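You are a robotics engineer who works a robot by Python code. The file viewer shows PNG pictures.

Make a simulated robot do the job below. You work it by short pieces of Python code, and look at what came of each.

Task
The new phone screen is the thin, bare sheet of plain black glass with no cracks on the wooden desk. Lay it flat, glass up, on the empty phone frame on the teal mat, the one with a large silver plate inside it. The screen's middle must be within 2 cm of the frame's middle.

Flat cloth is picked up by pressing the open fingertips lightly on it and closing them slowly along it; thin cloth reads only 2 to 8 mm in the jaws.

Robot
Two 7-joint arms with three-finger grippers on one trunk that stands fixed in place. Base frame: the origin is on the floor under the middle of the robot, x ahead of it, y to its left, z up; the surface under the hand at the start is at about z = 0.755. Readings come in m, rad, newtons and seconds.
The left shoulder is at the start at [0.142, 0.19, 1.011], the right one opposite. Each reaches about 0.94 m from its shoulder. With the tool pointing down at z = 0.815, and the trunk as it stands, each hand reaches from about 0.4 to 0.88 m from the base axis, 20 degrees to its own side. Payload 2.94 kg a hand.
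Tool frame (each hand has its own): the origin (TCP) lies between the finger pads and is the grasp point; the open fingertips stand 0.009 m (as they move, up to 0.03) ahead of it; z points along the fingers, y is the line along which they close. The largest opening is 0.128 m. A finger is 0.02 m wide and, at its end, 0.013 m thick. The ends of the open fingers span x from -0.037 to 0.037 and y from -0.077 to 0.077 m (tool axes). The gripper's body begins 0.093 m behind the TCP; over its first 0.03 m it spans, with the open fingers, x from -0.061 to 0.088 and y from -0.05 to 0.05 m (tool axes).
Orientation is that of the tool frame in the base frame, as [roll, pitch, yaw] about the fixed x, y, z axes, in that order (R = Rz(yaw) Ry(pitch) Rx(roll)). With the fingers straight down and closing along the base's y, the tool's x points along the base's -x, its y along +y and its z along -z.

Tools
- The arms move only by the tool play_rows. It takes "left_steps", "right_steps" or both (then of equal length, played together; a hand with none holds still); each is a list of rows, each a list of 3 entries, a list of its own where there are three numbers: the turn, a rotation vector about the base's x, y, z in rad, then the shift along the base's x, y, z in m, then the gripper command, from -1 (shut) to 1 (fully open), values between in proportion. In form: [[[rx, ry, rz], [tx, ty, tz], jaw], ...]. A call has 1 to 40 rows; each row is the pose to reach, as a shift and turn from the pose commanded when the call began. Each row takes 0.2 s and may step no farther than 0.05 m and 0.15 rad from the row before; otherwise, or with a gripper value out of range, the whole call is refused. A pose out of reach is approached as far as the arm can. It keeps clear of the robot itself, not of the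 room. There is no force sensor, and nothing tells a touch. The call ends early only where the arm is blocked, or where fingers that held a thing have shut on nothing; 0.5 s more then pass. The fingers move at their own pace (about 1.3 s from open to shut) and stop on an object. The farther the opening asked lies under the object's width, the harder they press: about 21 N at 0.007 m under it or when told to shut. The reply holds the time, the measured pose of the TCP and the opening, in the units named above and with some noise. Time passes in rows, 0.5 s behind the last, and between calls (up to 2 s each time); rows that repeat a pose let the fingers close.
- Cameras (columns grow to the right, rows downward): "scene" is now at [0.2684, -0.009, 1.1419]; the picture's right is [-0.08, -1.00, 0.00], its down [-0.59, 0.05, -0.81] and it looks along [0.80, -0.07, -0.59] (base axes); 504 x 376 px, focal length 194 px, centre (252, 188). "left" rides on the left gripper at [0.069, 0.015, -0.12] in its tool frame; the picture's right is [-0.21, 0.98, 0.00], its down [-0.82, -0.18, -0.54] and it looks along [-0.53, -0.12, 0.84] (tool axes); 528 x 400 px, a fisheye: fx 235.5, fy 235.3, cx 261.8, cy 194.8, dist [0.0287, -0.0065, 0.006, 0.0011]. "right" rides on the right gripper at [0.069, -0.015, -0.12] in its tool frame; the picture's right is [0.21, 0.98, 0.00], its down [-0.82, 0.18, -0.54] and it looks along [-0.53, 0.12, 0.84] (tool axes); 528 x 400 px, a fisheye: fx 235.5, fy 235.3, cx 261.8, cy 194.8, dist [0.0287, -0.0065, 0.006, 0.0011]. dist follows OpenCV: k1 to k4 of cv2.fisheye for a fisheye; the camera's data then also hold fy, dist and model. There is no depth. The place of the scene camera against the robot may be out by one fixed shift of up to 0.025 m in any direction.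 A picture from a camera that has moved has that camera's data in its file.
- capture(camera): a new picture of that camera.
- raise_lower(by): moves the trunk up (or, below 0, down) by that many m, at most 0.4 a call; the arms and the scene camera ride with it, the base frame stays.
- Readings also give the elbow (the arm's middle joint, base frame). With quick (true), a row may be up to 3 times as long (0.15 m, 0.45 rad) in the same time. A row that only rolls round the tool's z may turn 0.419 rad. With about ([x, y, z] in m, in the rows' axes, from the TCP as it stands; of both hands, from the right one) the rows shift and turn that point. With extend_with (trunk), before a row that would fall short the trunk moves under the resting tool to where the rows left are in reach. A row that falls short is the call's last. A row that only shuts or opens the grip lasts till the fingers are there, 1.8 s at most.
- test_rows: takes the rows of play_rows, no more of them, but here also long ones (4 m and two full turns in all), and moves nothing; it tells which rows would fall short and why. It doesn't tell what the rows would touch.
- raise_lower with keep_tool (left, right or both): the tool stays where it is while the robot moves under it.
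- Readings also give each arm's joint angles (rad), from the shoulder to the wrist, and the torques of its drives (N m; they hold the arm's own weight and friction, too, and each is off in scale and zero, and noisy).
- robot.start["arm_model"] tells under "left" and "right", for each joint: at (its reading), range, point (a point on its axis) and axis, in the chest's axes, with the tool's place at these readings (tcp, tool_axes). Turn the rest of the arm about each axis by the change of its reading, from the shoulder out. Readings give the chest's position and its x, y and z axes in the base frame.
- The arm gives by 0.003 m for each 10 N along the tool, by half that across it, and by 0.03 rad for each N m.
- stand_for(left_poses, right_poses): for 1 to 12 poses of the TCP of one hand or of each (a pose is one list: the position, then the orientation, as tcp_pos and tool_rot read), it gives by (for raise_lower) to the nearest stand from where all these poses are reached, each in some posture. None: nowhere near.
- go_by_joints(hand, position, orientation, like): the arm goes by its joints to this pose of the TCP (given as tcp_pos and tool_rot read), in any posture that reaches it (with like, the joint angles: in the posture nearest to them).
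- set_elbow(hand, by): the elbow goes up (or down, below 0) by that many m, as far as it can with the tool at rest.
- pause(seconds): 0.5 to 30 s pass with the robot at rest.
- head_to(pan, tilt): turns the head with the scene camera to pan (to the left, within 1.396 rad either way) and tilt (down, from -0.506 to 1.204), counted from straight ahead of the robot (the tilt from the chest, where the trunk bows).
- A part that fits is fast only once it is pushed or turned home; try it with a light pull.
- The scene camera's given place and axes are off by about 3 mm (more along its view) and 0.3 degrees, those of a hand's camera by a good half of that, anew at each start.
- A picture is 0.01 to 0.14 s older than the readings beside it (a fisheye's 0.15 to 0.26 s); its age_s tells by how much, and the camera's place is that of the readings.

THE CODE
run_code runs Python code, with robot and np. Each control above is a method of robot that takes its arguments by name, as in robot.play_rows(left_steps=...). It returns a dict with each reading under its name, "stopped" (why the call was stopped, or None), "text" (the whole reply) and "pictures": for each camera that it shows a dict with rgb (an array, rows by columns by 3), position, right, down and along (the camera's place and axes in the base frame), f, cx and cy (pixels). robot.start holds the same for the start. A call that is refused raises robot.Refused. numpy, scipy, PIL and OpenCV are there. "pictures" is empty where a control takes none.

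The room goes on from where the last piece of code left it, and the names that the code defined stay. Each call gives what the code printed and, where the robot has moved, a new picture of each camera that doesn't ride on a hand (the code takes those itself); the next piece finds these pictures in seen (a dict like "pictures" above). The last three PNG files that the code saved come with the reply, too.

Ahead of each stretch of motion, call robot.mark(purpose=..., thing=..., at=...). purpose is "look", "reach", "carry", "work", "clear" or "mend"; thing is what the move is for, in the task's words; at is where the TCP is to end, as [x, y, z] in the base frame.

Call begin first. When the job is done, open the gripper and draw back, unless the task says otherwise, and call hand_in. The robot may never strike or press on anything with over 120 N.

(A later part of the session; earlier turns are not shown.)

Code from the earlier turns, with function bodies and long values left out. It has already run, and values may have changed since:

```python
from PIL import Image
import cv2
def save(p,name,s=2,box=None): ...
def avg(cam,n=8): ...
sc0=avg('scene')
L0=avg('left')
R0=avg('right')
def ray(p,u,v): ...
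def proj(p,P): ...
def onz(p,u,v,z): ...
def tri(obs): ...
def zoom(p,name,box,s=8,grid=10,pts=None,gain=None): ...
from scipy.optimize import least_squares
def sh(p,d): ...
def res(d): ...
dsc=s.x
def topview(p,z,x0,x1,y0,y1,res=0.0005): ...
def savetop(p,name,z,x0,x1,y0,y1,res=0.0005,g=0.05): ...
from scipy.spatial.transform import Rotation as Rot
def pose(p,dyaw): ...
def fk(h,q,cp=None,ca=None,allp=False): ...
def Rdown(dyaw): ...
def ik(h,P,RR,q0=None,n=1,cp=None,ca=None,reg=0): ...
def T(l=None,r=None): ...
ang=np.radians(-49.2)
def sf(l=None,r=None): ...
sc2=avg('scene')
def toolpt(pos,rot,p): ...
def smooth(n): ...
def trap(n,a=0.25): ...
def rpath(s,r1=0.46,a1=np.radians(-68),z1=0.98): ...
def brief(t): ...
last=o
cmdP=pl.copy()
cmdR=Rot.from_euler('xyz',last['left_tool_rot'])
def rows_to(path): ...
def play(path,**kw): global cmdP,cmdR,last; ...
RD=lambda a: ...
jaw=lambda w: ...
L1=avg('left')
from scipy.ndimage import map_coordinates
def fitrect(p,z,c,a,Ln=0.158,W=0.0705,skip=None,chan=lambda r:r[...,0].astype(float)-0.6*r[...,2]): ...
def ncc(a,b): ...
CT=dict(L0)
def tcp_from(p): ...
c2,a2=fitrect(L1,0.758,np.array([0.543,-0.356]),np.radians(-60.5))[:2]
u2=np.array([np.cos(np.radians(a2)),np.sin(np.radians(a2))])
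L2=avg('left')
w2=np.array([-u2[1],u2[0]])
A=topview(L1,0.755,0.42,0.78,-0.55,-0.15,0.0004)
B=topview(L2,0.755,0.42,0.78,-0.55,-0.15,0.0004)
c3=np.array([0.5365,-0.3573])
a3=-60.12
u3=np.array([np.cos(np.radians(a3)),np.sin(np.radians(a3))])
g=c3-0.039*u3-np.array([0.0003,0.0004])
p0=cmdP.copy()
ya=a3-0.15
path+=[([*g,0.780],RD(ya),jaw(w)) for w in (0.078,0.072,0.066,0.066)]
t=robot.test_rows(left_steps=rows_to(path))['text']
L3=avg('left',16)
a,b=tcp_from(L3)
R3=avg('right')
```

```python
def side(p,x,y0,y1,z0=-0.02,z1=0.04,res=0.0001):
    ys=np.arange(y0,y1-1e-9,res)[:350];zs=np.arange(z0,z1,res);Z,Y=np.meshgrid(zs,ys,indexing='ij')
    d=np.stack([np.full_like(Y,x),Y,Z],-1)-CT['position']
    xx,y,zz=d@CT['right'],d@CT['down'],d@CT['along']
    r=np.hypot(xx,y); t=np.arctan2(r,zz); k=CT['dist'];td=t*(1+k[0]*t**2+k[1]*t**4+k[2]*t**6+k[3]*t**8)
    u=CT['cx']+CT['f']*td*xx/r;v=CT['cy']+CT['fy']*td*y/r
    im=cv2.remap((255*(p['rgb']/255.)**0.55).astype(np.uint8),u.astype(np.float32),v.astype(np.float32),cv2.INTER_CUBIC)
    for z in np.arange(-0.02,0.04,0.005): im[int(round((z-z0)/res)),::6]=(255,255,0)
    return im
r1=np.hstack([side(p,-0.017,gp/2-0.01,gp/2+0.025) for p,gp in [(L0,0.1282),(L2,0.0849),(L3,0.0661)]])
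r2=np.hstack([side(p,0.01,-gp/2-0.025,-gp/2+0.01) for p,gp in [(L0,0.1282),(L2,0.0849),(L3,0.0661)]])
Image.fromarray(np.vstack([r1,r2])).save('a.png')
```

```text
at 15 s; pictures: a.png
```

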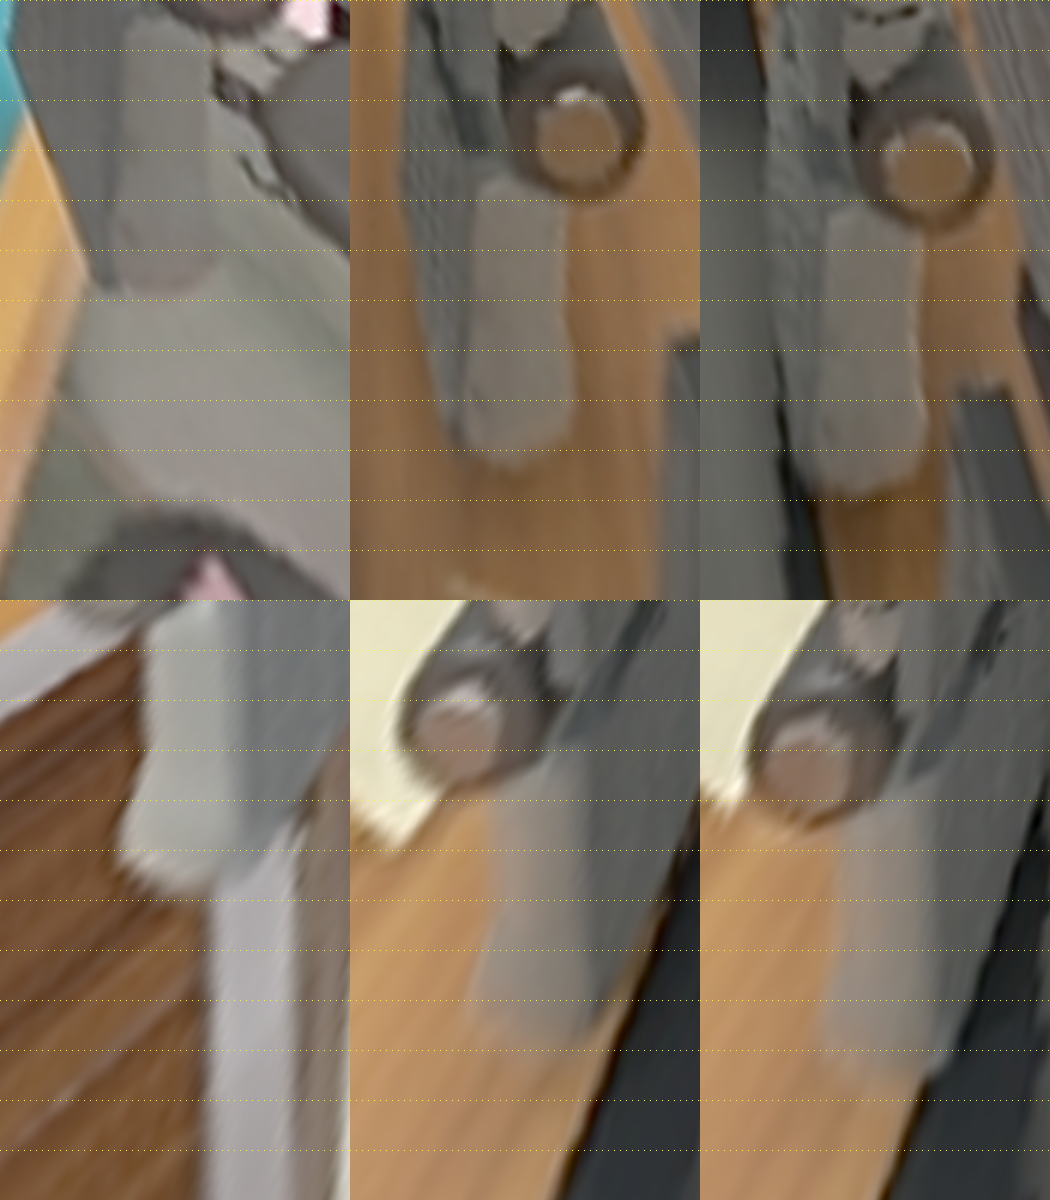

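```python
bx=(0.42,0.78,-0.55,-0.15)
A=topview(L2,0.755,*bx,0.0004);B=topview(L3,0.755,*bx,0.0004)
Image.fromarray(((A.astype(int)+B)//2).astype(np.uint8)).save('b.png')
save(L3,'a.png',2.5)
def hp(x): 
    x=np.log(x[...,0].astype(np.float32)+10);return cv2.GaussianBlur(x,(0,0),3)-cv2.GaussianBlur(x,(0,0),14)
def shift(pa,pb,c,z=0.755,h=0.012,res=0.0002):
    a=hp(topview(pa,z,c[0]-h-0.006,c[0]+h+0.006,c[1]-h-0.006,c[1]+h+0.006,res));b=hp(topview(pb,z,c[0]-h-0.006,c[0]+h+0.006,c[1]-h-0.006,c[1]+h+0.006,res))
    m=cv2.matchTemplate(b,a[30:-30,30:-30],cv2.TM_CCOEFF_NORMED);_,mx,_,l=cv2.minMaxLoc(m)
    return (round(-(l[1]-30)*res*1000,1),round(-(l[0]-30)*res*1000,1),round(mx,2))
for c in [(0.641,-0.17),(0.638,-0.235),(0.585,-0.222),(0.68,-0.268),(0.696,-0.307),(0.627,-0.415),(0.512,-0.414)]:
    print(c,shift(L2,L3,c,h=0.008),shift(L2,L1,c,h=0.008))
sc5=avg('scene');zoom(sc5,'c.png',(190,180,270,250),12,5)
```

```text
(0.641, -0.17) (-2.0, -1.4, 0.29) (0.6, -0.2, 0.99)
(0.638, -0.235) (-2.2, -0.6, 1.0) (4.2, -4.4, 0.38)
(0.585, -0.222) (-2.0, -0.4, 0.99) (-0.2, -0.6, 0.99)
(0.68, -0.268) (-2.4, -0.6, 0.99) (4.2, -5.6, 0.55)
(0.696, -0.307) (-2.4, -0.8, 0.98) (4.8, 6.0, 0.44)
(0.627, -0.415) (-2.8, -0.8, 0.52) (0.4, -3.2, 0.98)
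(0.512, -0.414) (-2.0, -1.6, 0.89) (-6.0, 4.8, 0.67)
at 15 s; pictures: b.png, a.png, c.png
```

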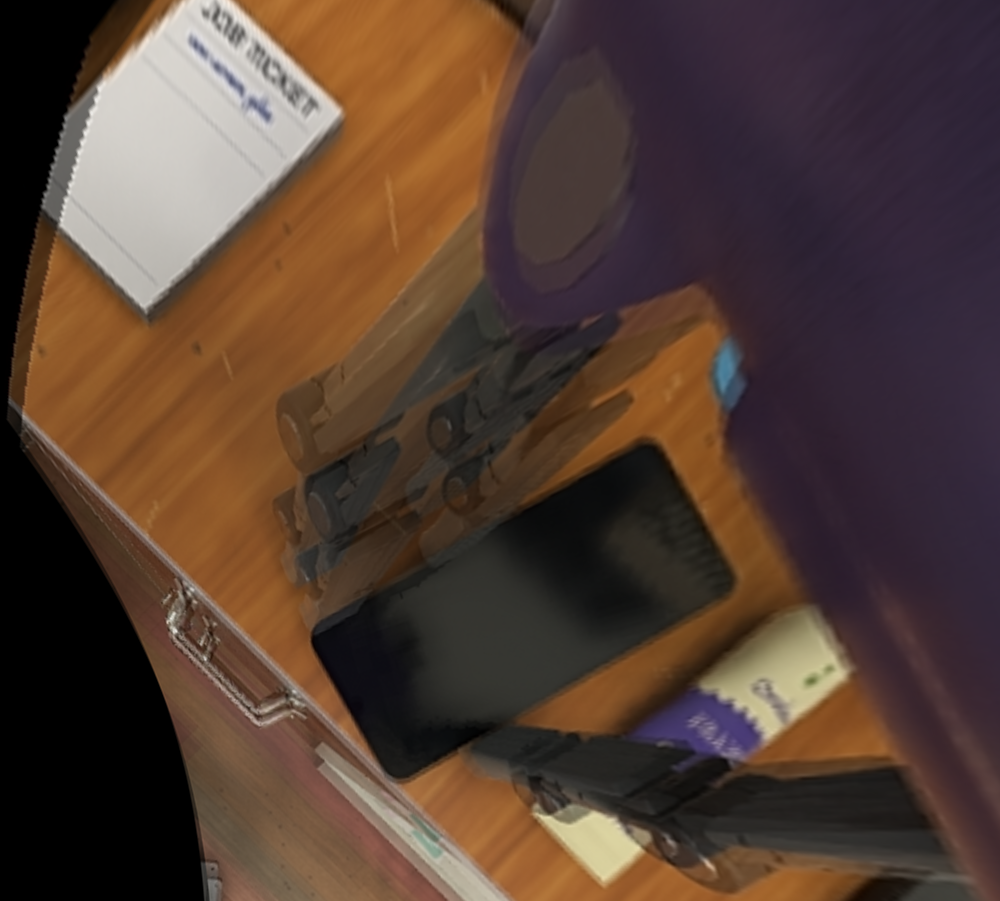

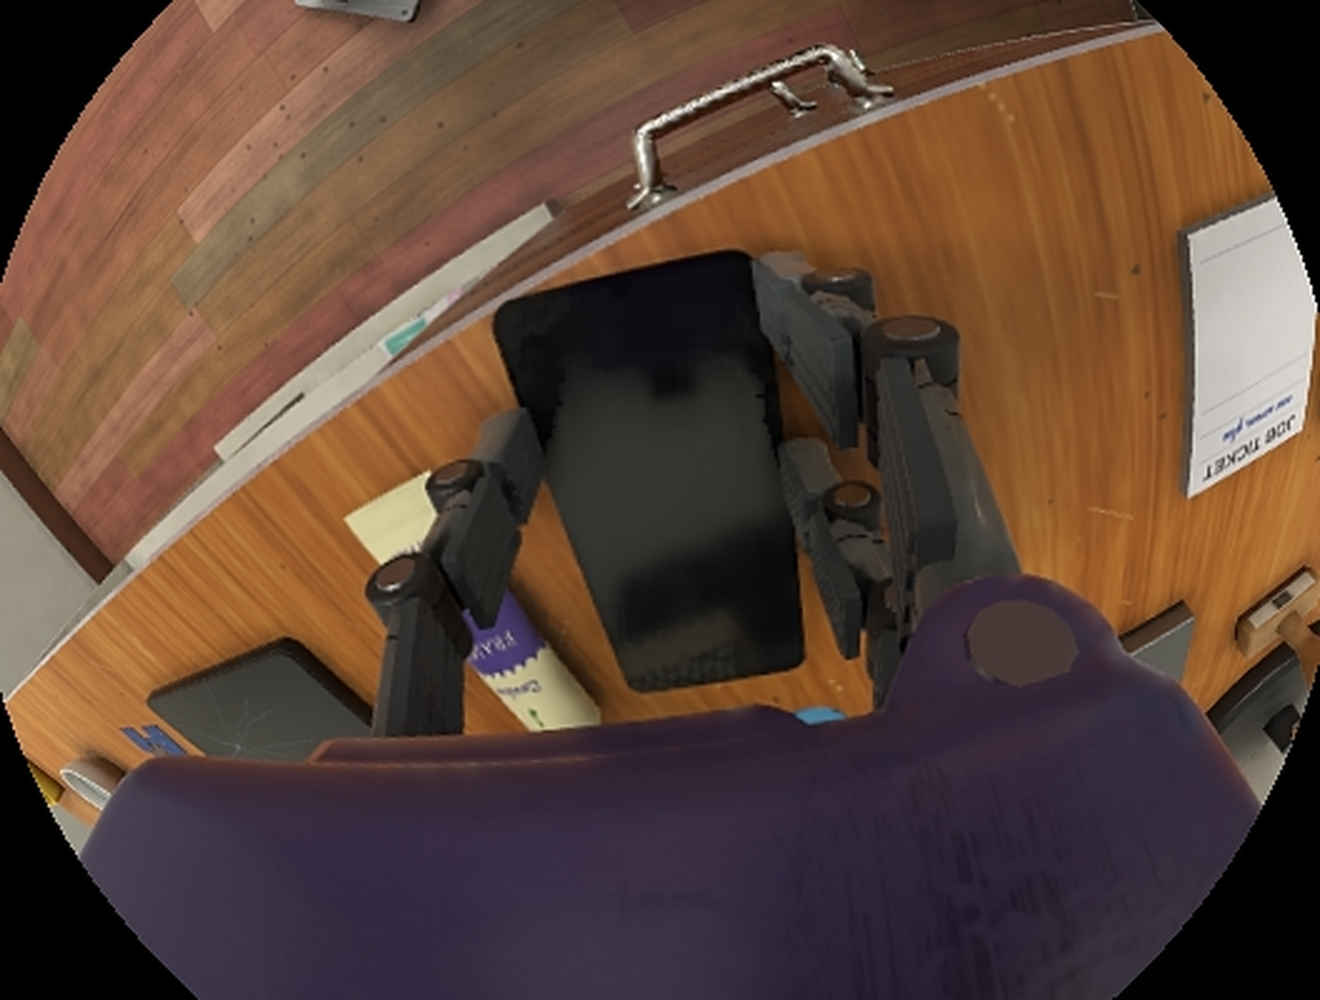

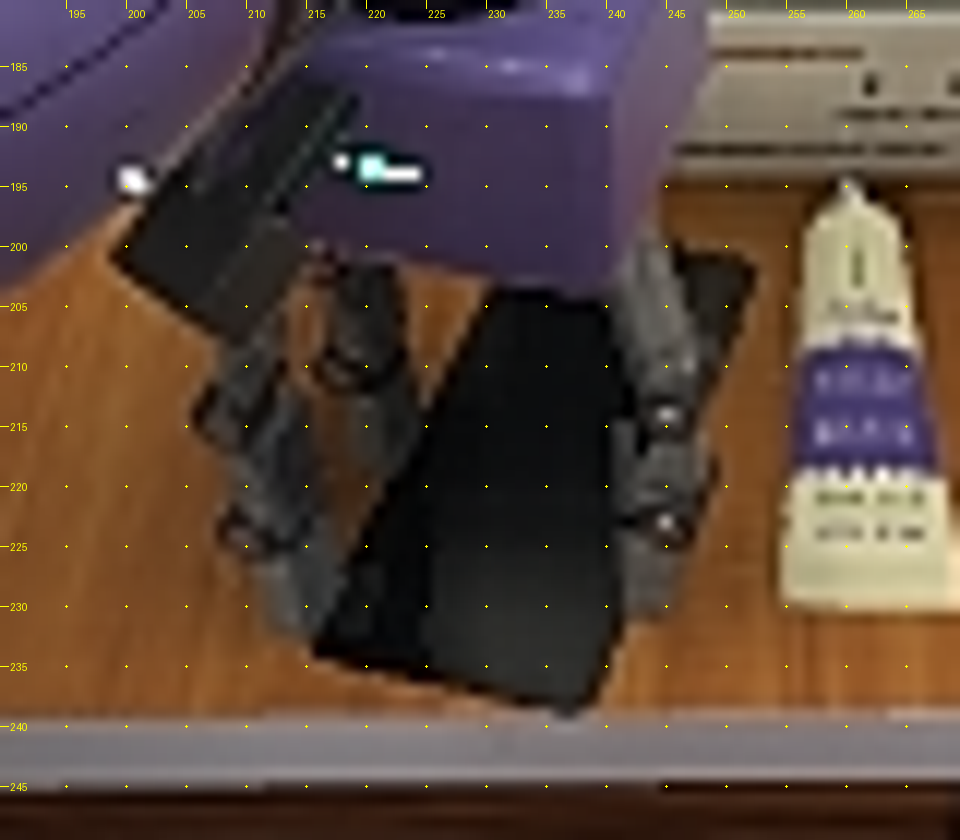

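```python
robot.mark(purpose='reach',thing='new phone screen',at=[float(g[0]),float(g[1]),0.780])
play([([*g,0.780],RD(ya),jaw(0.061))]*2)
```

```text
t 15.9 cmd [ 0.5168 -0.3239  0.78  ] meas [0.5167, -0.3241, 0.7842] roterr [ 0.0023 -0.004  -0.0017] gap 0.0615 
  q [2.08, -0.016, -1.161, 0.99, 1.279, -1.637, 0.361] tq [18.39, 3.89, 5.45, 1.43, -0.26, 0.26, 0.13]
at 16 s; pictures: scene
```

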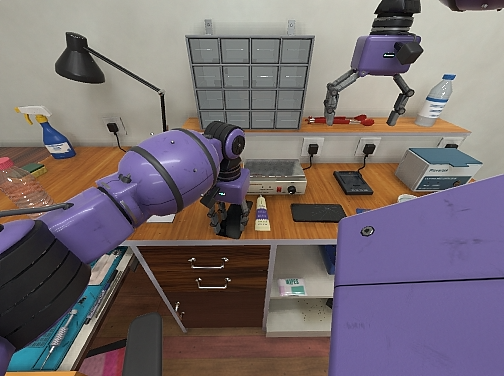

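```python
L4=avg('left',12);a,b=tcp_from(L4);print(a,(b*cmdR.inv()).as_rotvec())
zoom(L4,'b.png',(160,70,370,290),5,gain=0.6)
```

```text
[ 0.51479539 -0.32341227  0.7861638 ] [ 3.11534300e-05 -2.27704167e-03 -3.36046833e-03]
at 16 s; pictures: b.png
```

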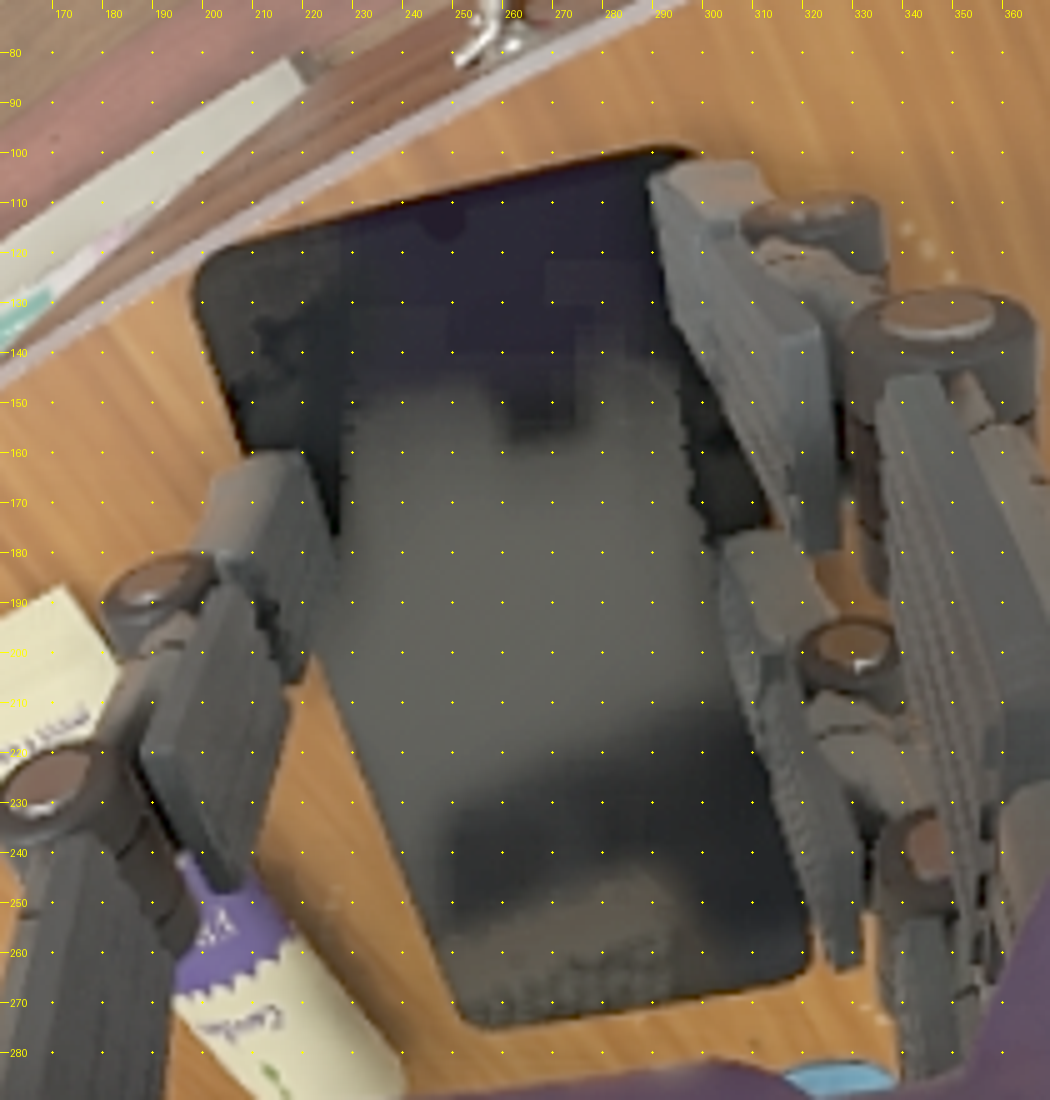

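```python
for z in (0.754,0.755,0.756):
    try: print('L0',z,fitrect(L0,z,np.array([0.6086,-0.3165])+(0.757-z)*np.array([0.45,-1.6]),ang,0.162,0.072))
    except Exception as e: print(e)
for nm,p in [('sc0',sh(sc0,dsc)),('sc2',sh(sc2,dsc))]:
    try: print(nm,fitrect(p,0.7565,np.array([0.6086,-0.3165]),ang,0.162,0.072))
    except Exception as e: print(e)
def projv(p,P):
    d=P-p['position'];x,y,z=d@p['right'],d@p['down'],d@p['along']
    r=np.hypot(x,y); t=np.arctan2(r,z); k=p['dist'];td=t*(1+k[0]*t**2+k[1]*t**4+k[2]*t**6+k[3]*t**8)
    return np.stack([p['cx']+p['f']*td*x/r,p['cy']+p['fy']*td*y/r],-1)
def woodmask(p):
    r=cv2.GaussianBlur(p['rgb'],(0,0),1).astype(float)
    m=((r[...,0]>1.35*r[...,1])&(r[...,0]>2.2*r[...,2])&(r[...,0]>70)).astype(np.uint8)
    return cv2.erode(m,np.ones((11,11),np.uint8))
def hp2(p):
    x=np.log(p['rgb'][...,:2].astype(np.float32).sum(-1)+10);return cv2.GaussianBlur(x,(0,0),0.8)-cv2.GaussianBlur(x,(0,0),3)
def moved(p,x):
    q=dict(p);Rm=Rot.from_rotvec(x[3:]).as_matrix();q['position']=p['position']+x[:3]
    for k in ['right','down','along']: q[k]=Rm@p[k]
    return q
def register(pa,pb,x0,z=0.755):
    ma,mb=woodmask(pa),woodmask(pb);v,u=np.nonzero(ma);P=np.array([onz(pa,a,b,z) for a,b in zip(u[::2],v[::2])]);val=hp2(pa)[v[::2],u[::2]]
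    ok=(P[:,:2]@np.array([0.7,-0.715])>0.553)&(np.linalg.norm(P-pa['position'],axis=1)<0.33)
    uv=projv(moved(pb,x0),P);ok&=map_coordinates(mb,[uv[:,1],uv[:,0]],order=0)>0
    P=P[ok];val=val[ok];hb=hp2(pb).astype(float)
    def f(x):
        uv=projv(moved(pb,x),P);return map_coordinates(hb,[uv[:,1],uv[:,0]],order=1)-val
    s=least_squares(f,x0,x_scale=1e-3,diff_step=None,loss='soft_l1',f_scale=0.01)
    return moved(pb,s.x),np.std(s.fun)/np.std(val),len(P)
for nm,p,x0 in [('L3',L3,[0.0022,0.0007,0,0,0,0]),('L4',L4,[0.0022,0.0007,0,0,0,0]),('L1',L1,[0,0,0,0,0,0])]:
    q,e,n=register(L2,p,np.array(x0,float));a,b=tcp_from(q);print(nm,e,n,a.round(4),(b*cmdR.inv()).as_rotvec().round(4))
    if nm!='L1': print('   ',fitrect(q,0.757,c3,np.radians(a3)))
print(tcp_from(L2)[0],(tcp_from(L2)[1]*cmdR.inv()).as_rotvec())
L4b=avg('left',12)
r1=np.hstack([side(p,-0.017,gp/2-0.01,gp/2+0.025) for p,gp in [(L2,0.0849),(L3,0.0661),(L4b,0.054)]])
r2=np.hstack([side(p,0.01,-gp/2-0.025,-gp/2+0.01) for p,gp in [(L2,0.0849),(L3,0.0661),(L4b,0.054)]])
Image.fromarray(np.vstack([r1,r2])).save('a.png')
```

```text
L0 0.754 (array([1.03508528, 2.31566576]), np.float64(-49.2121923420588), np.float64(-3.273369122080851), np.float64(0.07243443995343157), np.float64(0.00014448090792027577), array([ 0, 28]))
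L0 0.755 (array([ 0.31693607, -0.18082848]), np.float64(-49.22501083541626), np.float64(-0.4286645099016798), np.float64(0.0722213141998847), np.float64(0.00014281244129899293), array([ 0, 28]))
L0 0.756 (array([-7.34781481,  8.70481695]), np.float64(-49.218941584577586), np.float64(-23.895528572697348), np.float64(0.07205314024623458), np.float64(0.00014087012396133704), array([ 0, 28]))
sc0 (array([ 0.60691028, -0.31567333]), np.float64(-49.44286321032271), np.float64(0.16033755615262635), np.float64(0.07063629507224768), np.float64(0.00016095961594200952), array([23, 27, 72, 72]))
numpy/_core/_methods.py:222: RuntimeWarning: Degrees of freedom <= 0 for slice
  ret = _var(a, axis=axis, dtype=dtype, out=out, ddof=ddof,
numpy/_core/_methods.py:180: RuntimeWarning: invalid value encountered in divide
  arrmean = um.true_divide(arrmean, div, out=arrmean,
numpy/_core/_methods.py:214: RuntimeWarning: invalid value encountered in scalar divide
  ret = ret.dtype.type(ret / rcount)
sc2 (array([ 0.56524784, -0.35652591]), np.float64(-48.118459243456144), np.float64(0.16045051013071826), np.float64(0.072), np.float64(nan), array([], dtype=int64))
L3 0.259104185678492 11613 [ 0.5174 -0.3231  0.7847] [-0.0022 -0.0009 -0.0005]
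    (array([ 0.53646204, -0.35764495]), np.float64(-60.084372599044855), np.float64(0.1591955266622656), np.float64(0.07062749939407405), np.float64(9.457788508116396e-05), array([27, 27, 24, 56]))
L4 0.2726446815781985 11550 [ 0.5173 -0.3238  0.7858] [ 0.0004 -0.002  -0.002 ]
    (array([-3.9067022 , -2.86696157]), np.float64(-60.0301365873578), np.float64(0.15906421107670504), np.float64(-10.134982156990683), np.float64(7.248834258935184e-05), array([ 0,  0,  0, 52]))
L1 0.4954752865731633 8436 [ 0.5853 -0.2892  0.8126] [0.0044 0.0042 0.1924]
[ 0.52442608 -0.32075621  0.78657866] [ 0.00407835 -0.00205145  0.00045871]
at 16 s; pictures: a.png
```

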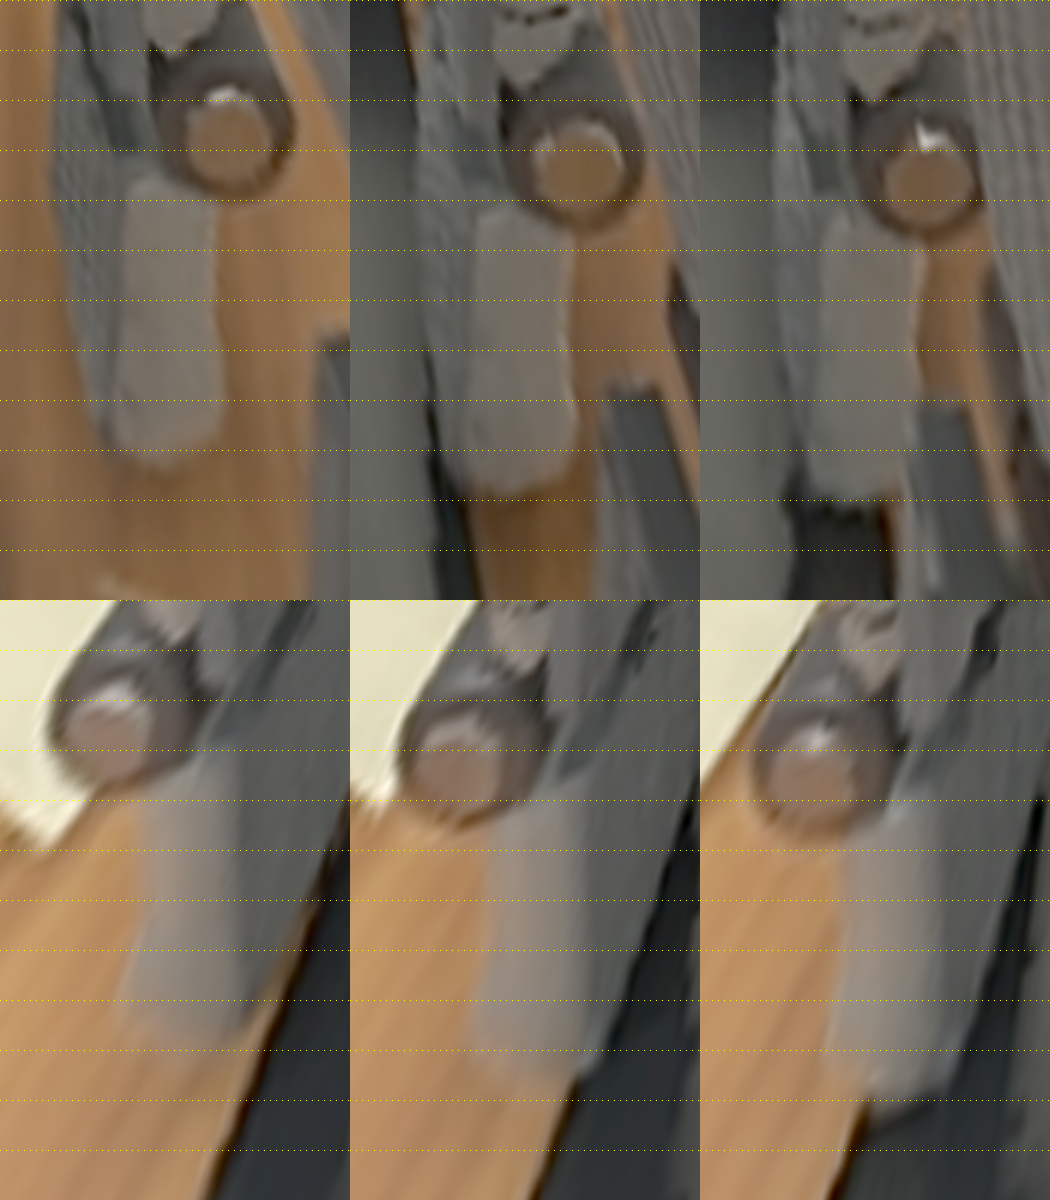

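```python
def deskedge(p,s0,s1):
    e=np.array([0.703,0.711]);n=np.array([0.711,-0.703]);img=p['rgb'].astype(float);ch=(img[...,0]-img[...,2])/(img[...,0]+img[...,2]+1);out=[]
    for s in np.arange(s0,s1,0.004):
        ds=np.arange(0.556,0.538,-0.0002);P=np.c_[np.outer(ds,n)+s*e,np.full(len(ds),0.755)];uv=projv(p,P)
        v=map_coordinates(ch,[uv[:,1],uv[:,0]],order=1)
        if v[:5].mean()<0.45: continue
        i=np.argmax(v<0.3)
        if i>0: out.append(P[i,:2])
    out=np.array(out);f=lambda x: out@np.array([np.cos(x[0]),np.sin(x[0])])-x[1]
    s=least_squares(f,[-0.78,0.548],loss='cauchy',f_scale=0.0003);return np.degrees(s.x[0]),s.x[1],np.median(abs(s.fun)),len(out)
L4r=register(L2,L4,np.array([0.0022,0.0007,0,0,0,0.]))[0]
for p in (L1,L2,L4r): print(deskedge(p,0.0,0.3))
zoom(L1,'a.png',(100,30,330,150),5)
na=np.radians(-44.7);n=np.array([np.cos(na),np.sin(na)])
p0=cmdP.copy()
path=[([*(p0[:2]-0.066*s*n),0.7822],RD(ya+31*s),jaw(0.061)) for s in np.linspace(0,1,11)[1:]]
path+=[([0.46,-0.273,0.795],RD(-29),0.3),([0.46,-0.273,0.778],RD(-29),0.3),([0.46,-0.273,0.82],RD(-29),0.3),([0.6,0,0.83],RD(-38),0.3),([0.742,0.255,0.80],RD(-44),0.3),([0.742,0.255,0.69],RD(-44),0.3)]
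print(robot.test_rows(left_steps=rows_to(path))['text'])
```

```text
(np.float64(-44.93998487242057), np.float64(0.5489553106762156), np.float64(0.00010777991430382938), 40)
(np.float64(-44.87210268291671), np.float64(0.5489526256429261), np.float64(8.21987955338388e-05), 62)
(np.float64(-44.84094769026071), np.float64(0.5490547534065198), np.float64(7.28655200853412e-05), 63)
every row is in reach
at 16 s; pictures: scene, a.png
```

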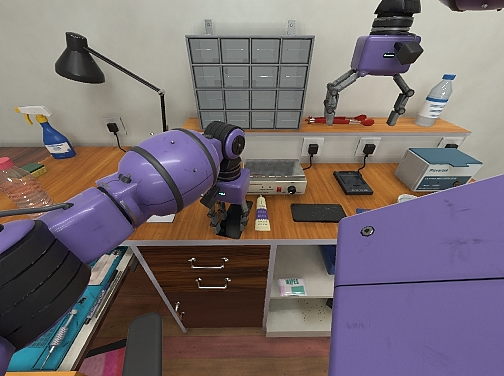

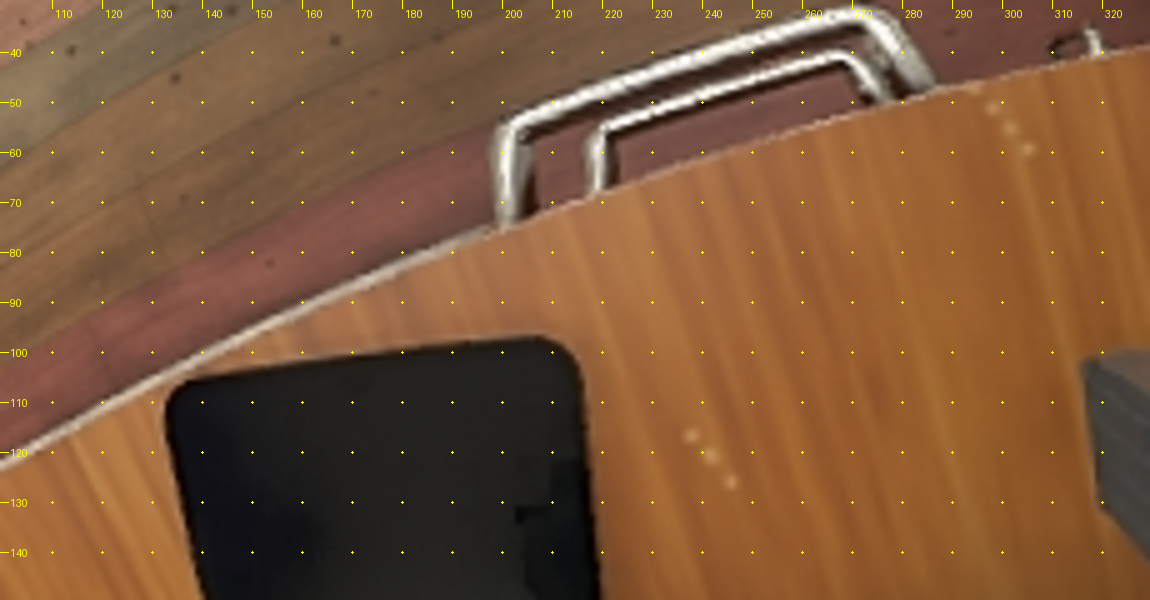

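```python
na=np.radians(-44.87);n=np.array([np.cos(na),np.sin(na)]);EDGE=0.549
p0=cmdP.copy();ya0=ya
path=[([*(p0[:2]-0.04*s*n),0.782],RD(ya0+22*s),jaw(0.061)) for s in trap(8)]
robot.mark(purpose='work',thing='new phone screen (slide it over the desk edge)',at=[float(v) for v in path[-1][0]])
play(path);ya=ya0+22
```

```text
STOPPED clock: 17.8
left_tcp_pos: [0.4966, -0.3013, 0.7853]
left_tool_rot: [3.133, 0.003, 2.381]
left_finger_gap: 0.0604
left_joint angles: [2.035, 0.058, -1.162, 1.182, 1.269, -1.677, 0.757]
left_joint torques: [21.27, 2.92, 8.73, 2.05, 0.16, -0.02, 0.08]
left_elbow: [0.4472, 0.03, 0.9992]
right_tcp_pos: [0.3518, -0.6007, 1.0424]
right_tool_rot: [3.14, -0.002, 2.155]
right_finger_gap: 0.1278
right_joint angles: [1.485, 2.51, -1.066, 1.677, 2.19, -1.527, 0.689]
right_joint torques: [1.21, 14.29, 9.5, -6.05, 0.02, 0.2, -0.02]
right_elbow: [0.038, -0.4797, 1.2777]
left joints allow a turn about the tool's z of: [0.698, -2.443]
trunk travel left (down, up): [-0.274, 0.273]
chest position: [0.0785, -0.0001, 1.0738]
chest axes: [[0.8111, 0.0, -0.585], [0.0, 1.0, -0.0001], [0.585, 0.0001, 0.8111]]
head pan, tilt: [-0.798, 0.66]
stopped in row 6 (left hand): the held thing left the tool; the commanded pose is now the measured one
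t 17.8 cmd [ 0.4884 -0.2957  0.782 ] meas [0.4966, -0.3013, 0.7853] roterr [ 0.0045 -0.0079 -0.0926] gap 0.0604 
  q [2.035, 0.058, -1.162, 1.182, 1.269, -1.677, 0.757] tq [21.27, 2.92, 8.73, 2.05, 0.16, -0.02, 0.08]
at 18 s; pictures: scene
```

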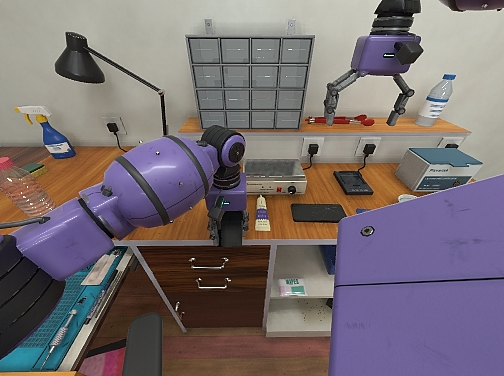

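```python
L5=avg('left',8);a,b=tcp_from(L5);print(a,(b*cmdR.inv()).as_rotvec())
save(L5,'a.png',2.5);savetop(L5,'b.png',0.756,0.38,0.68,-0.48,-0.18,0.0003)
print(deskedge(L5,0,0.3))
```

```text
[ 0.49449421 -0.30233254  0.78622232] [ 0.00464848 -0.00641547 -0.09244029]
(np.float64(-44.735633233113504), np.float64(0.5478632469648025), np.float64(3.325345362792387e-05), 43)
at 18 s; pictures: a.png, b.png
```

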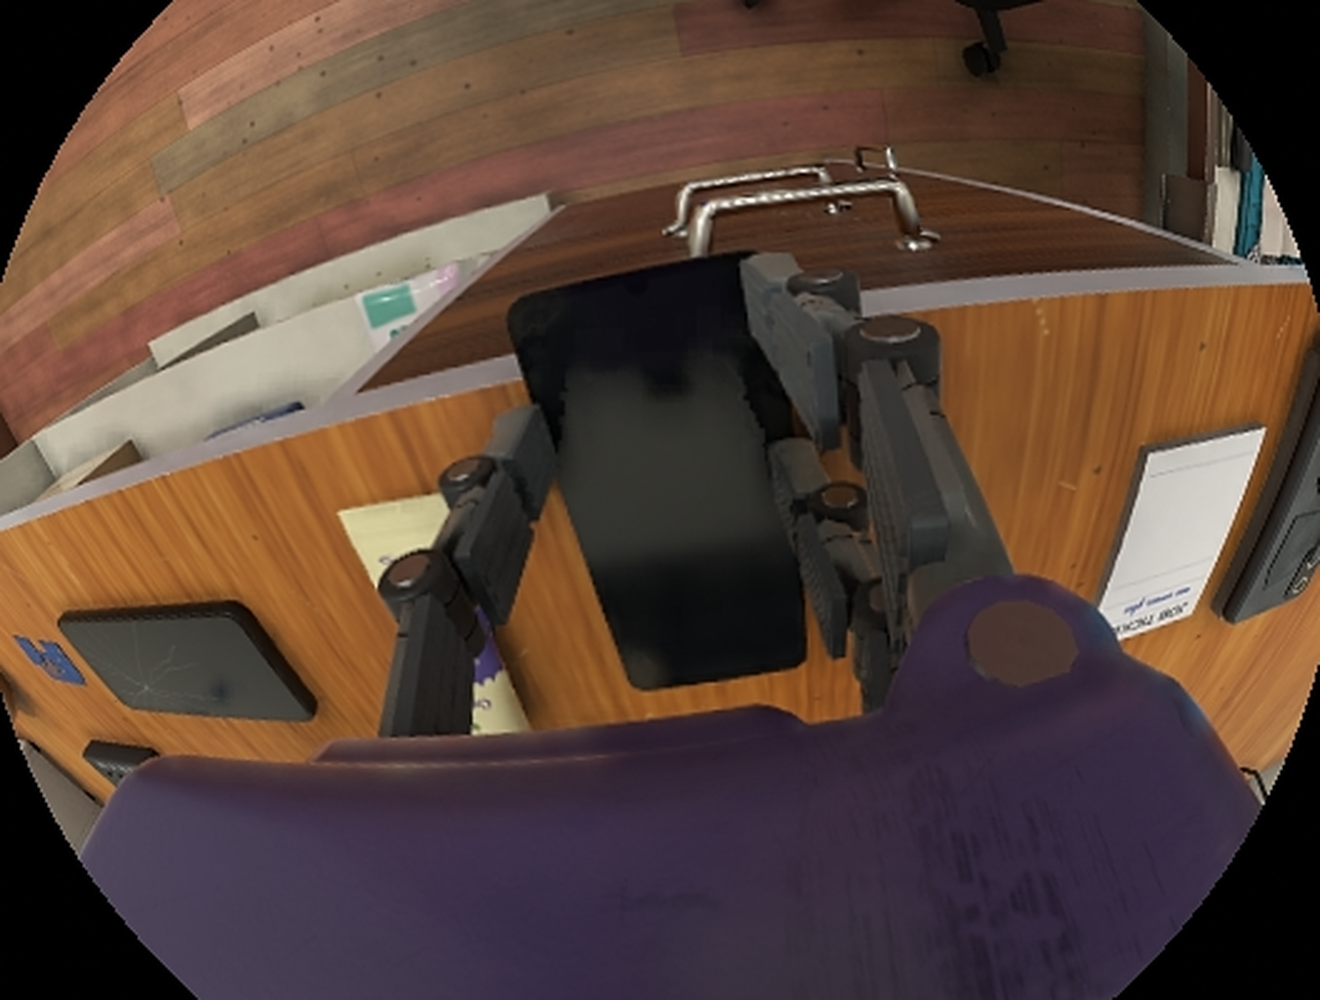

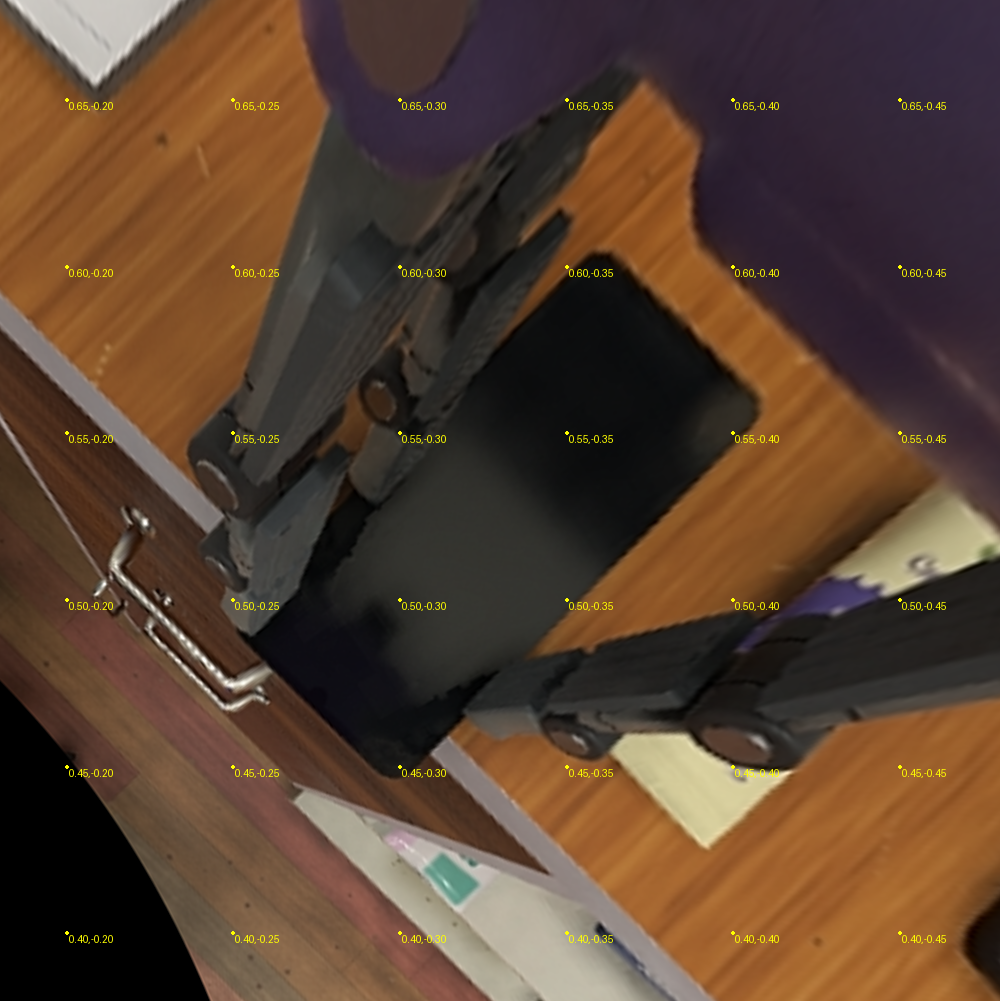

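```python
def fitfix(p,z,c,a,Ln=0.1602,W=0.0712,rng=0.004):
    img=p['rgb'][...,0].astype(float)-0.6*p['rgb'][...,2];c=np.array(c,float);a=np.radians(a)
    for it in range(3):
        u=np.array([np.cos(a),np.sin(a)]);w=np.array([-u[1],u[0]]);E=[]
        for k,(nn,t,hn,ht) in enumerate([(u,w,Ln/2,W/2),(-u,w,Ln/2,W/2),(w,u,W/2,Ln/2),(-w,u,W/2,Ln/2)]):
            for s in np.arange(-ht+0.009,ht-0.009,0.002):
                ds=np.linspace(-rng,rng,41)
                uv=projv(p,np.array([np.r_[c+nn*(hn+d)+t*s,z] for d in ds]))
                v=map_coordinates(img,[uv[:,1],uv[:,0]],order=1);lo,hi=v[:8].mean(),v[-8:].mean()
                if hi-lo<60: continue
                m=(lo+hi)/2;i=np.argmax(v>m)
                if i==0: continue
                d=ds[i-1]+(m-v[i-1])/(v[i]-v[i-1])*(ds[1]-ds[0]);E.append((k,c+nn*(hn+d)+t*s))
        def f(x):
            u=np.array([np.cos(x[2]),np.sin(x[2])]);w=np.array([-u[1],u[0]])
            return [(q-x[:2])@[u,-u,w,-w][k]-[Ln,Ln,W,W][k]/2 for k,q in E]
        s=least_squares(f,[*c,a],loss='cauchy',f_scale=0.0003);c=s.x[:2];a=s.x[2]
    return c,np.degrees(a),np.median(abs(s.fun)),np.bincount([k for k,_ in E])
L5r,e,_=register(L2,L5,np.array([0.001,-0.0005,0,0,0,0.]));a,b=tcp_from(L5r);print(e,a,(b*RD(-43.6).inv()).as_rotvec())
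r=fitfix(L5r,0.756,[0.526,-0.329],-45.5);print(r,'margin',r[0]@n-EDGE)
c5,a5=r[:2];u5=np.array([np.cos(np.radians(a5)),np.sin(np.radians(a5))]);w5=np.array([-u5[1],u5[0]])
print('tcp in screen',(a[:2]-c5)@u5,(a[:2]-c5)@w5)
```

```text
0.34822654010418874 [ 0.49675811 -0.3022696   0.78568864] [ 0.00524089 -0.01042215  0.00011722]
(array([ 0.52785336, -0.32891515]), np.float64(-44.62275385685129), np.float64(8.019849319604311e-05), array([27,  1, 10, 49])) margin 0.057144434134523636
tcp in screen -0.04084874396681238 -0.002877523227623303
at 18 s; pictures: none, as the robot has not moved
```

```python
cmdP=np.array([0.4966,-0.3018,0.7853]);cmdR=Rot.from_euler('xyz',last['left_tool_rot'])
p0=cmdP.copy();g1=c5-0.011*u5
path=[([*p0[:2],0.789],RD(-44),jaw(0.056)),([*(p0[:2]+0.5*(g1-p0[:2])),0.791],RD(a5),jaw(0.05)),([*(p0[:2]+0.95*(g1-p0[:2])),0.790],RD(a5),jaw(0.05)),([*g1,0.786],RD(a5),jaw(0.05)),([*g1,0.782],RD(a5),jaw(0.05))]
for s in trap(8):
    aa=a5+17*s;cc=c5-0.042*s*n
    path.append(([*(cc-0.011*np.array([np.cos(np.radians(aa)),np.sin(np.radians(aa))])),0.782],RD(aa),jaw(0.05)))
t=robot.test_rows(left_steps=rows_to(path))['text'];print(t)
if t.startswith('every'):
    robot.mark(purpose='work',thing='new phone screen (slide it over the desk edge)',at=[float(v) for v in path[-1][0]])
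    play(path);ya=aa
```

```text
every row is in reach
t 20.6 cmd [ 0.4883 -0.2942  0.782 ] meas [0.4898, -0.2959, 0.7863] roterr [-0.0018 -0.0047 -0.0055] gap 0.05 
  q [1.983, 0.061, -1.101, 1.234, 1.206, -1.73, 1.04] tq [17.27, 2.13, 5.48, 2.45, 0.71, -0.84, 0.14]
at 21 s; pictures: scene
```

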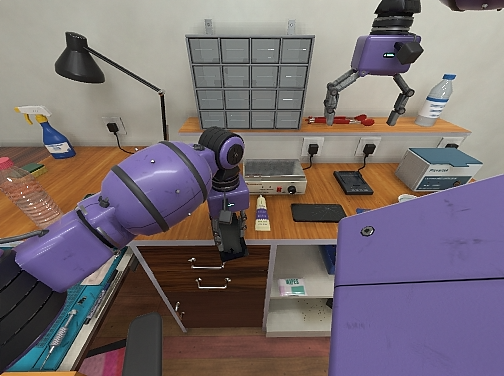

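```python
L6=avg('left',8);a,b=tcp_from(L6);print(a,(b*cmdR.inv()).as_rotvec())
save(L6,'a.png',2.5);savetop(L6,'b.png',0.756,0.38,0.68,-0.48,-0.18,0.0003)
print(deskedge(L6,0,0.3))
L6r,e,_=register(L5r,L6,np.zeros(6));a,b=tcp_from(L6r);print(e,a,(b*cmdR.inv()).as_rotvec(),deskedge(L6r,0,0.3))
r=fitfix(L6r,0.756,cc,aa-1);print(r,'margin',r[0]@n-EDGE)
```

```text
[ 0.48875807 -0.29725187  0.78653244] [-0.00225788 -0.00215319 -0.00610483]
(np.float64(-44.56920678331899), np.float64(0.5481132916356278), np.float64(9.690398151318558e-05), 45)
0.34044379029357813 [ 0.49159122 -0.29669961  0.78625235] [-0.00015641 -0.00380689 -0.01051487] (np.float64(-44.88651404231106), np.float64(0.5488694410920831), np.float64(5.8503749502114566e-05), 45)
(array([ 0.50177207, -0.30169372]), np.float64(-29.2990891779129), np.float64(8.344592847217558e-05), array([27, 18,  8, 32])) margin 0.01945564577907477
at 21 s; pictures: a.png, b.png
```

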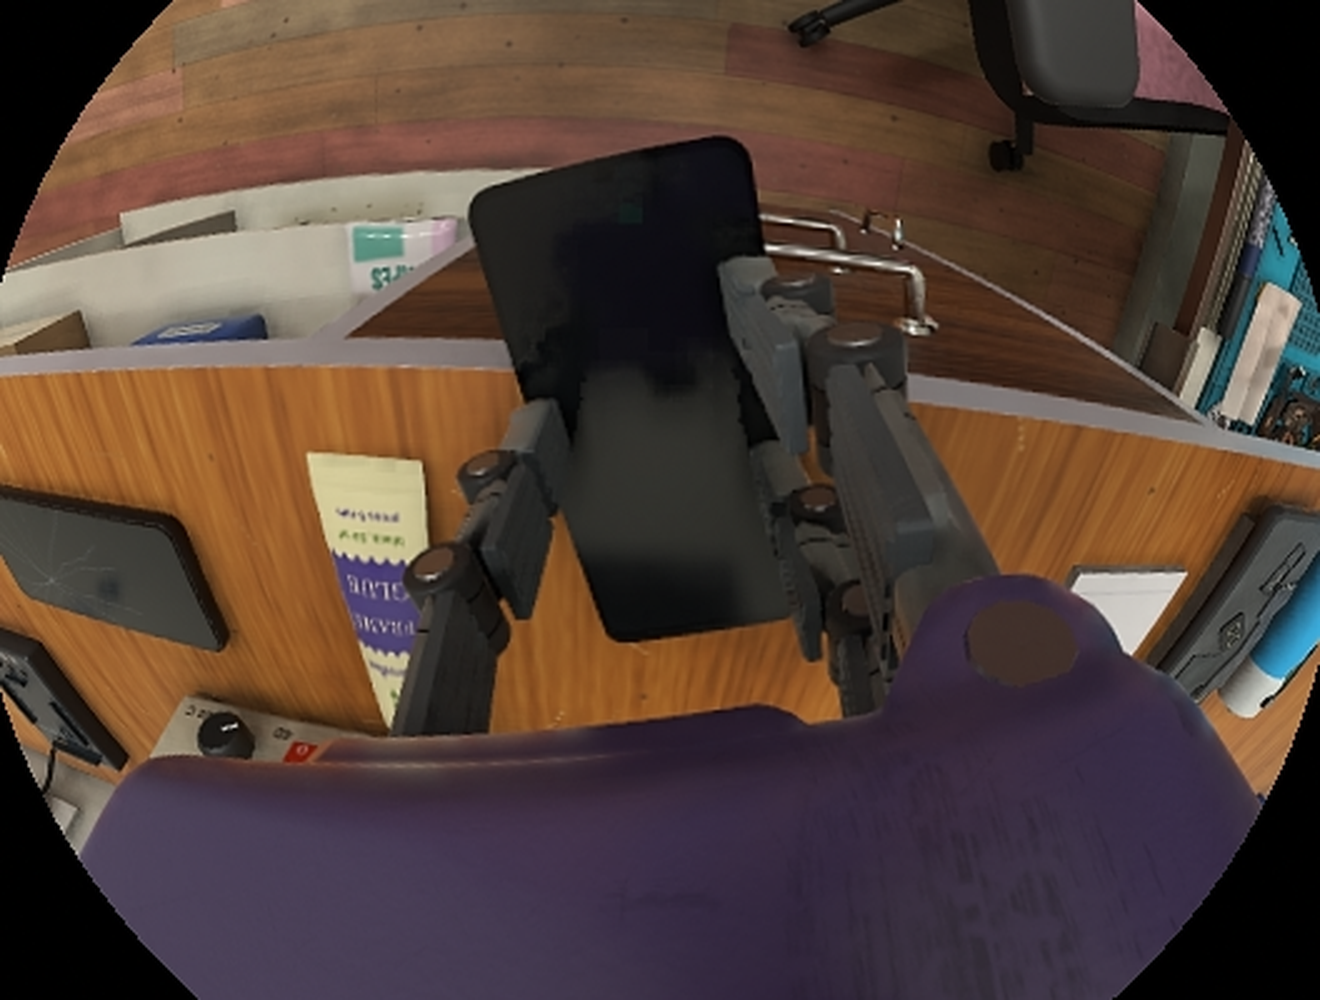

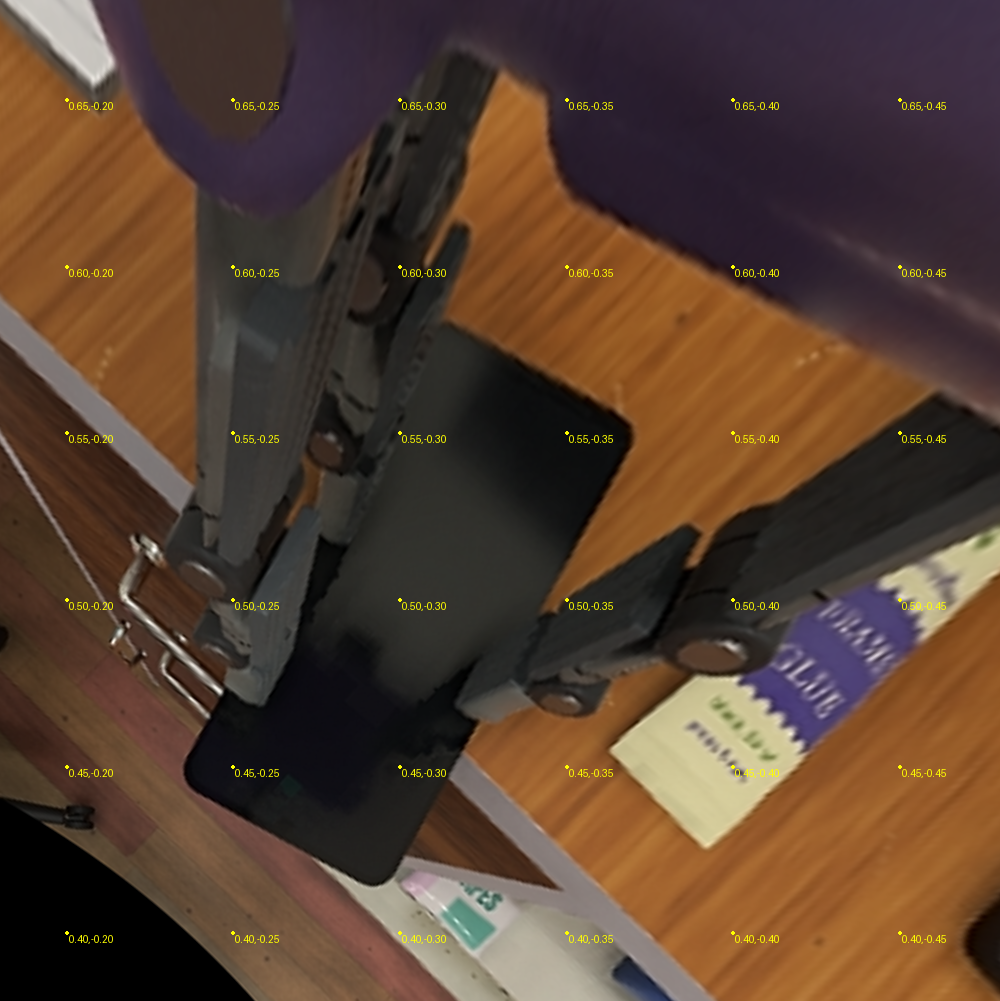

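```python
c6,a6=r[:2];U=lambda a:np.array([np.cos(np.radians(a)),np.sin(np.radians(a))])
p0=cmdP[:2]-0.002*n
g2=c6-0.005*n-0.048*U(a6)-np.array([0.0007,0])
path=[([*p0,0.783],RD(ya),jaw(0.05)),([*p0,0.787],RD(ya),jaw(0.05)),([*(p0+0.05*(g2-p0)),0.792],RD(ya),jaw(0.05))]
for s,z,w in [(0.3,0.794,0.062),(0.65,0.793,0.074),(0.92,0.790,0.083),(1,0.787,0.083)]:
    path.append(([*(p0+s*(g2-p0)),z],RD(ya+(a6-ya)*s),jaw(w)))
t=robot.test_rows(left_steps=rows_to(path))['text'];print(t)
if t.startswith('every'):
    robot.mark(purpose='reach',thing='new phone screen',at=[float(g2[0]),float(g2[1]),0.779])
    play(path);ya=a6
```

```text
every row is in reach
t 22.5 cmd [ 0.4557 -0.2747  0.787 ] meas [0.4537, -0.2754, 0.7854] roterr [ 0.0023 -0.0013  0.0028] gap 0.0825 
  q [1.944, 0.115, -1.121, 1.426, 1.223, -1.766, 1.143] tq [21.72, 1.62, 9.67, 2.14, 0.01, -0.12, 0.04]
at 22 s; pictures: scene
```

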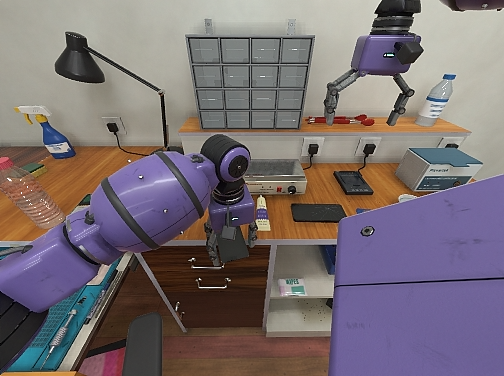

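```python
L7=avg('left',8)
save(L7,'a.png',2.5)
L7r,e,_=register(L6r,L7,np.zeros(6));a,b=tcp_from(L7r);print(e,a,(b*cmdR.inv()).as_rotvec(),deskedge(L7r,0,0.3))
r=fitfix(L7r,0.756,c6-0.004*n,a6);print(r,'margin',r[0]@n-EDGE)
c7,a7=r[:2];u7=U(a7);w7=U(a7+90)
print('tcp in screen',(a[:2]-c7)@u7,(a[:2]-c7)@w7)
for nm,p in [('inner',(-0.037,0.0345,0.028)),('thumb',(-0.01,-0.055,0.025))]:
    print(nm,'outside edge by',EDGE-(a+b.apply(p))[:2]@n)
```

```text
0.3552545562613709 [ 0.45560231 -0.27551759  0.78672422] [ 0.00260108 -0.00361104  0.00211145] (np.float64(-44.81423093702791), np.float64(0.549027938843868), np.float64(7.410126987172916e-05), 23)
(array([ 0.49849308, -0.29920769]), np.float64(-28.879993976432445), np.float64(8.009571541067392e-05), array([27,  1, 22, 50])) margin 0.015377906717001677
tcp in screen -0.04899835920881796 2.8601242427954663e-05
inner outside edge by 0.00542250411388967
thumb outside edge by 0.007211684746111446
at 22 s; pictures: a.png
```

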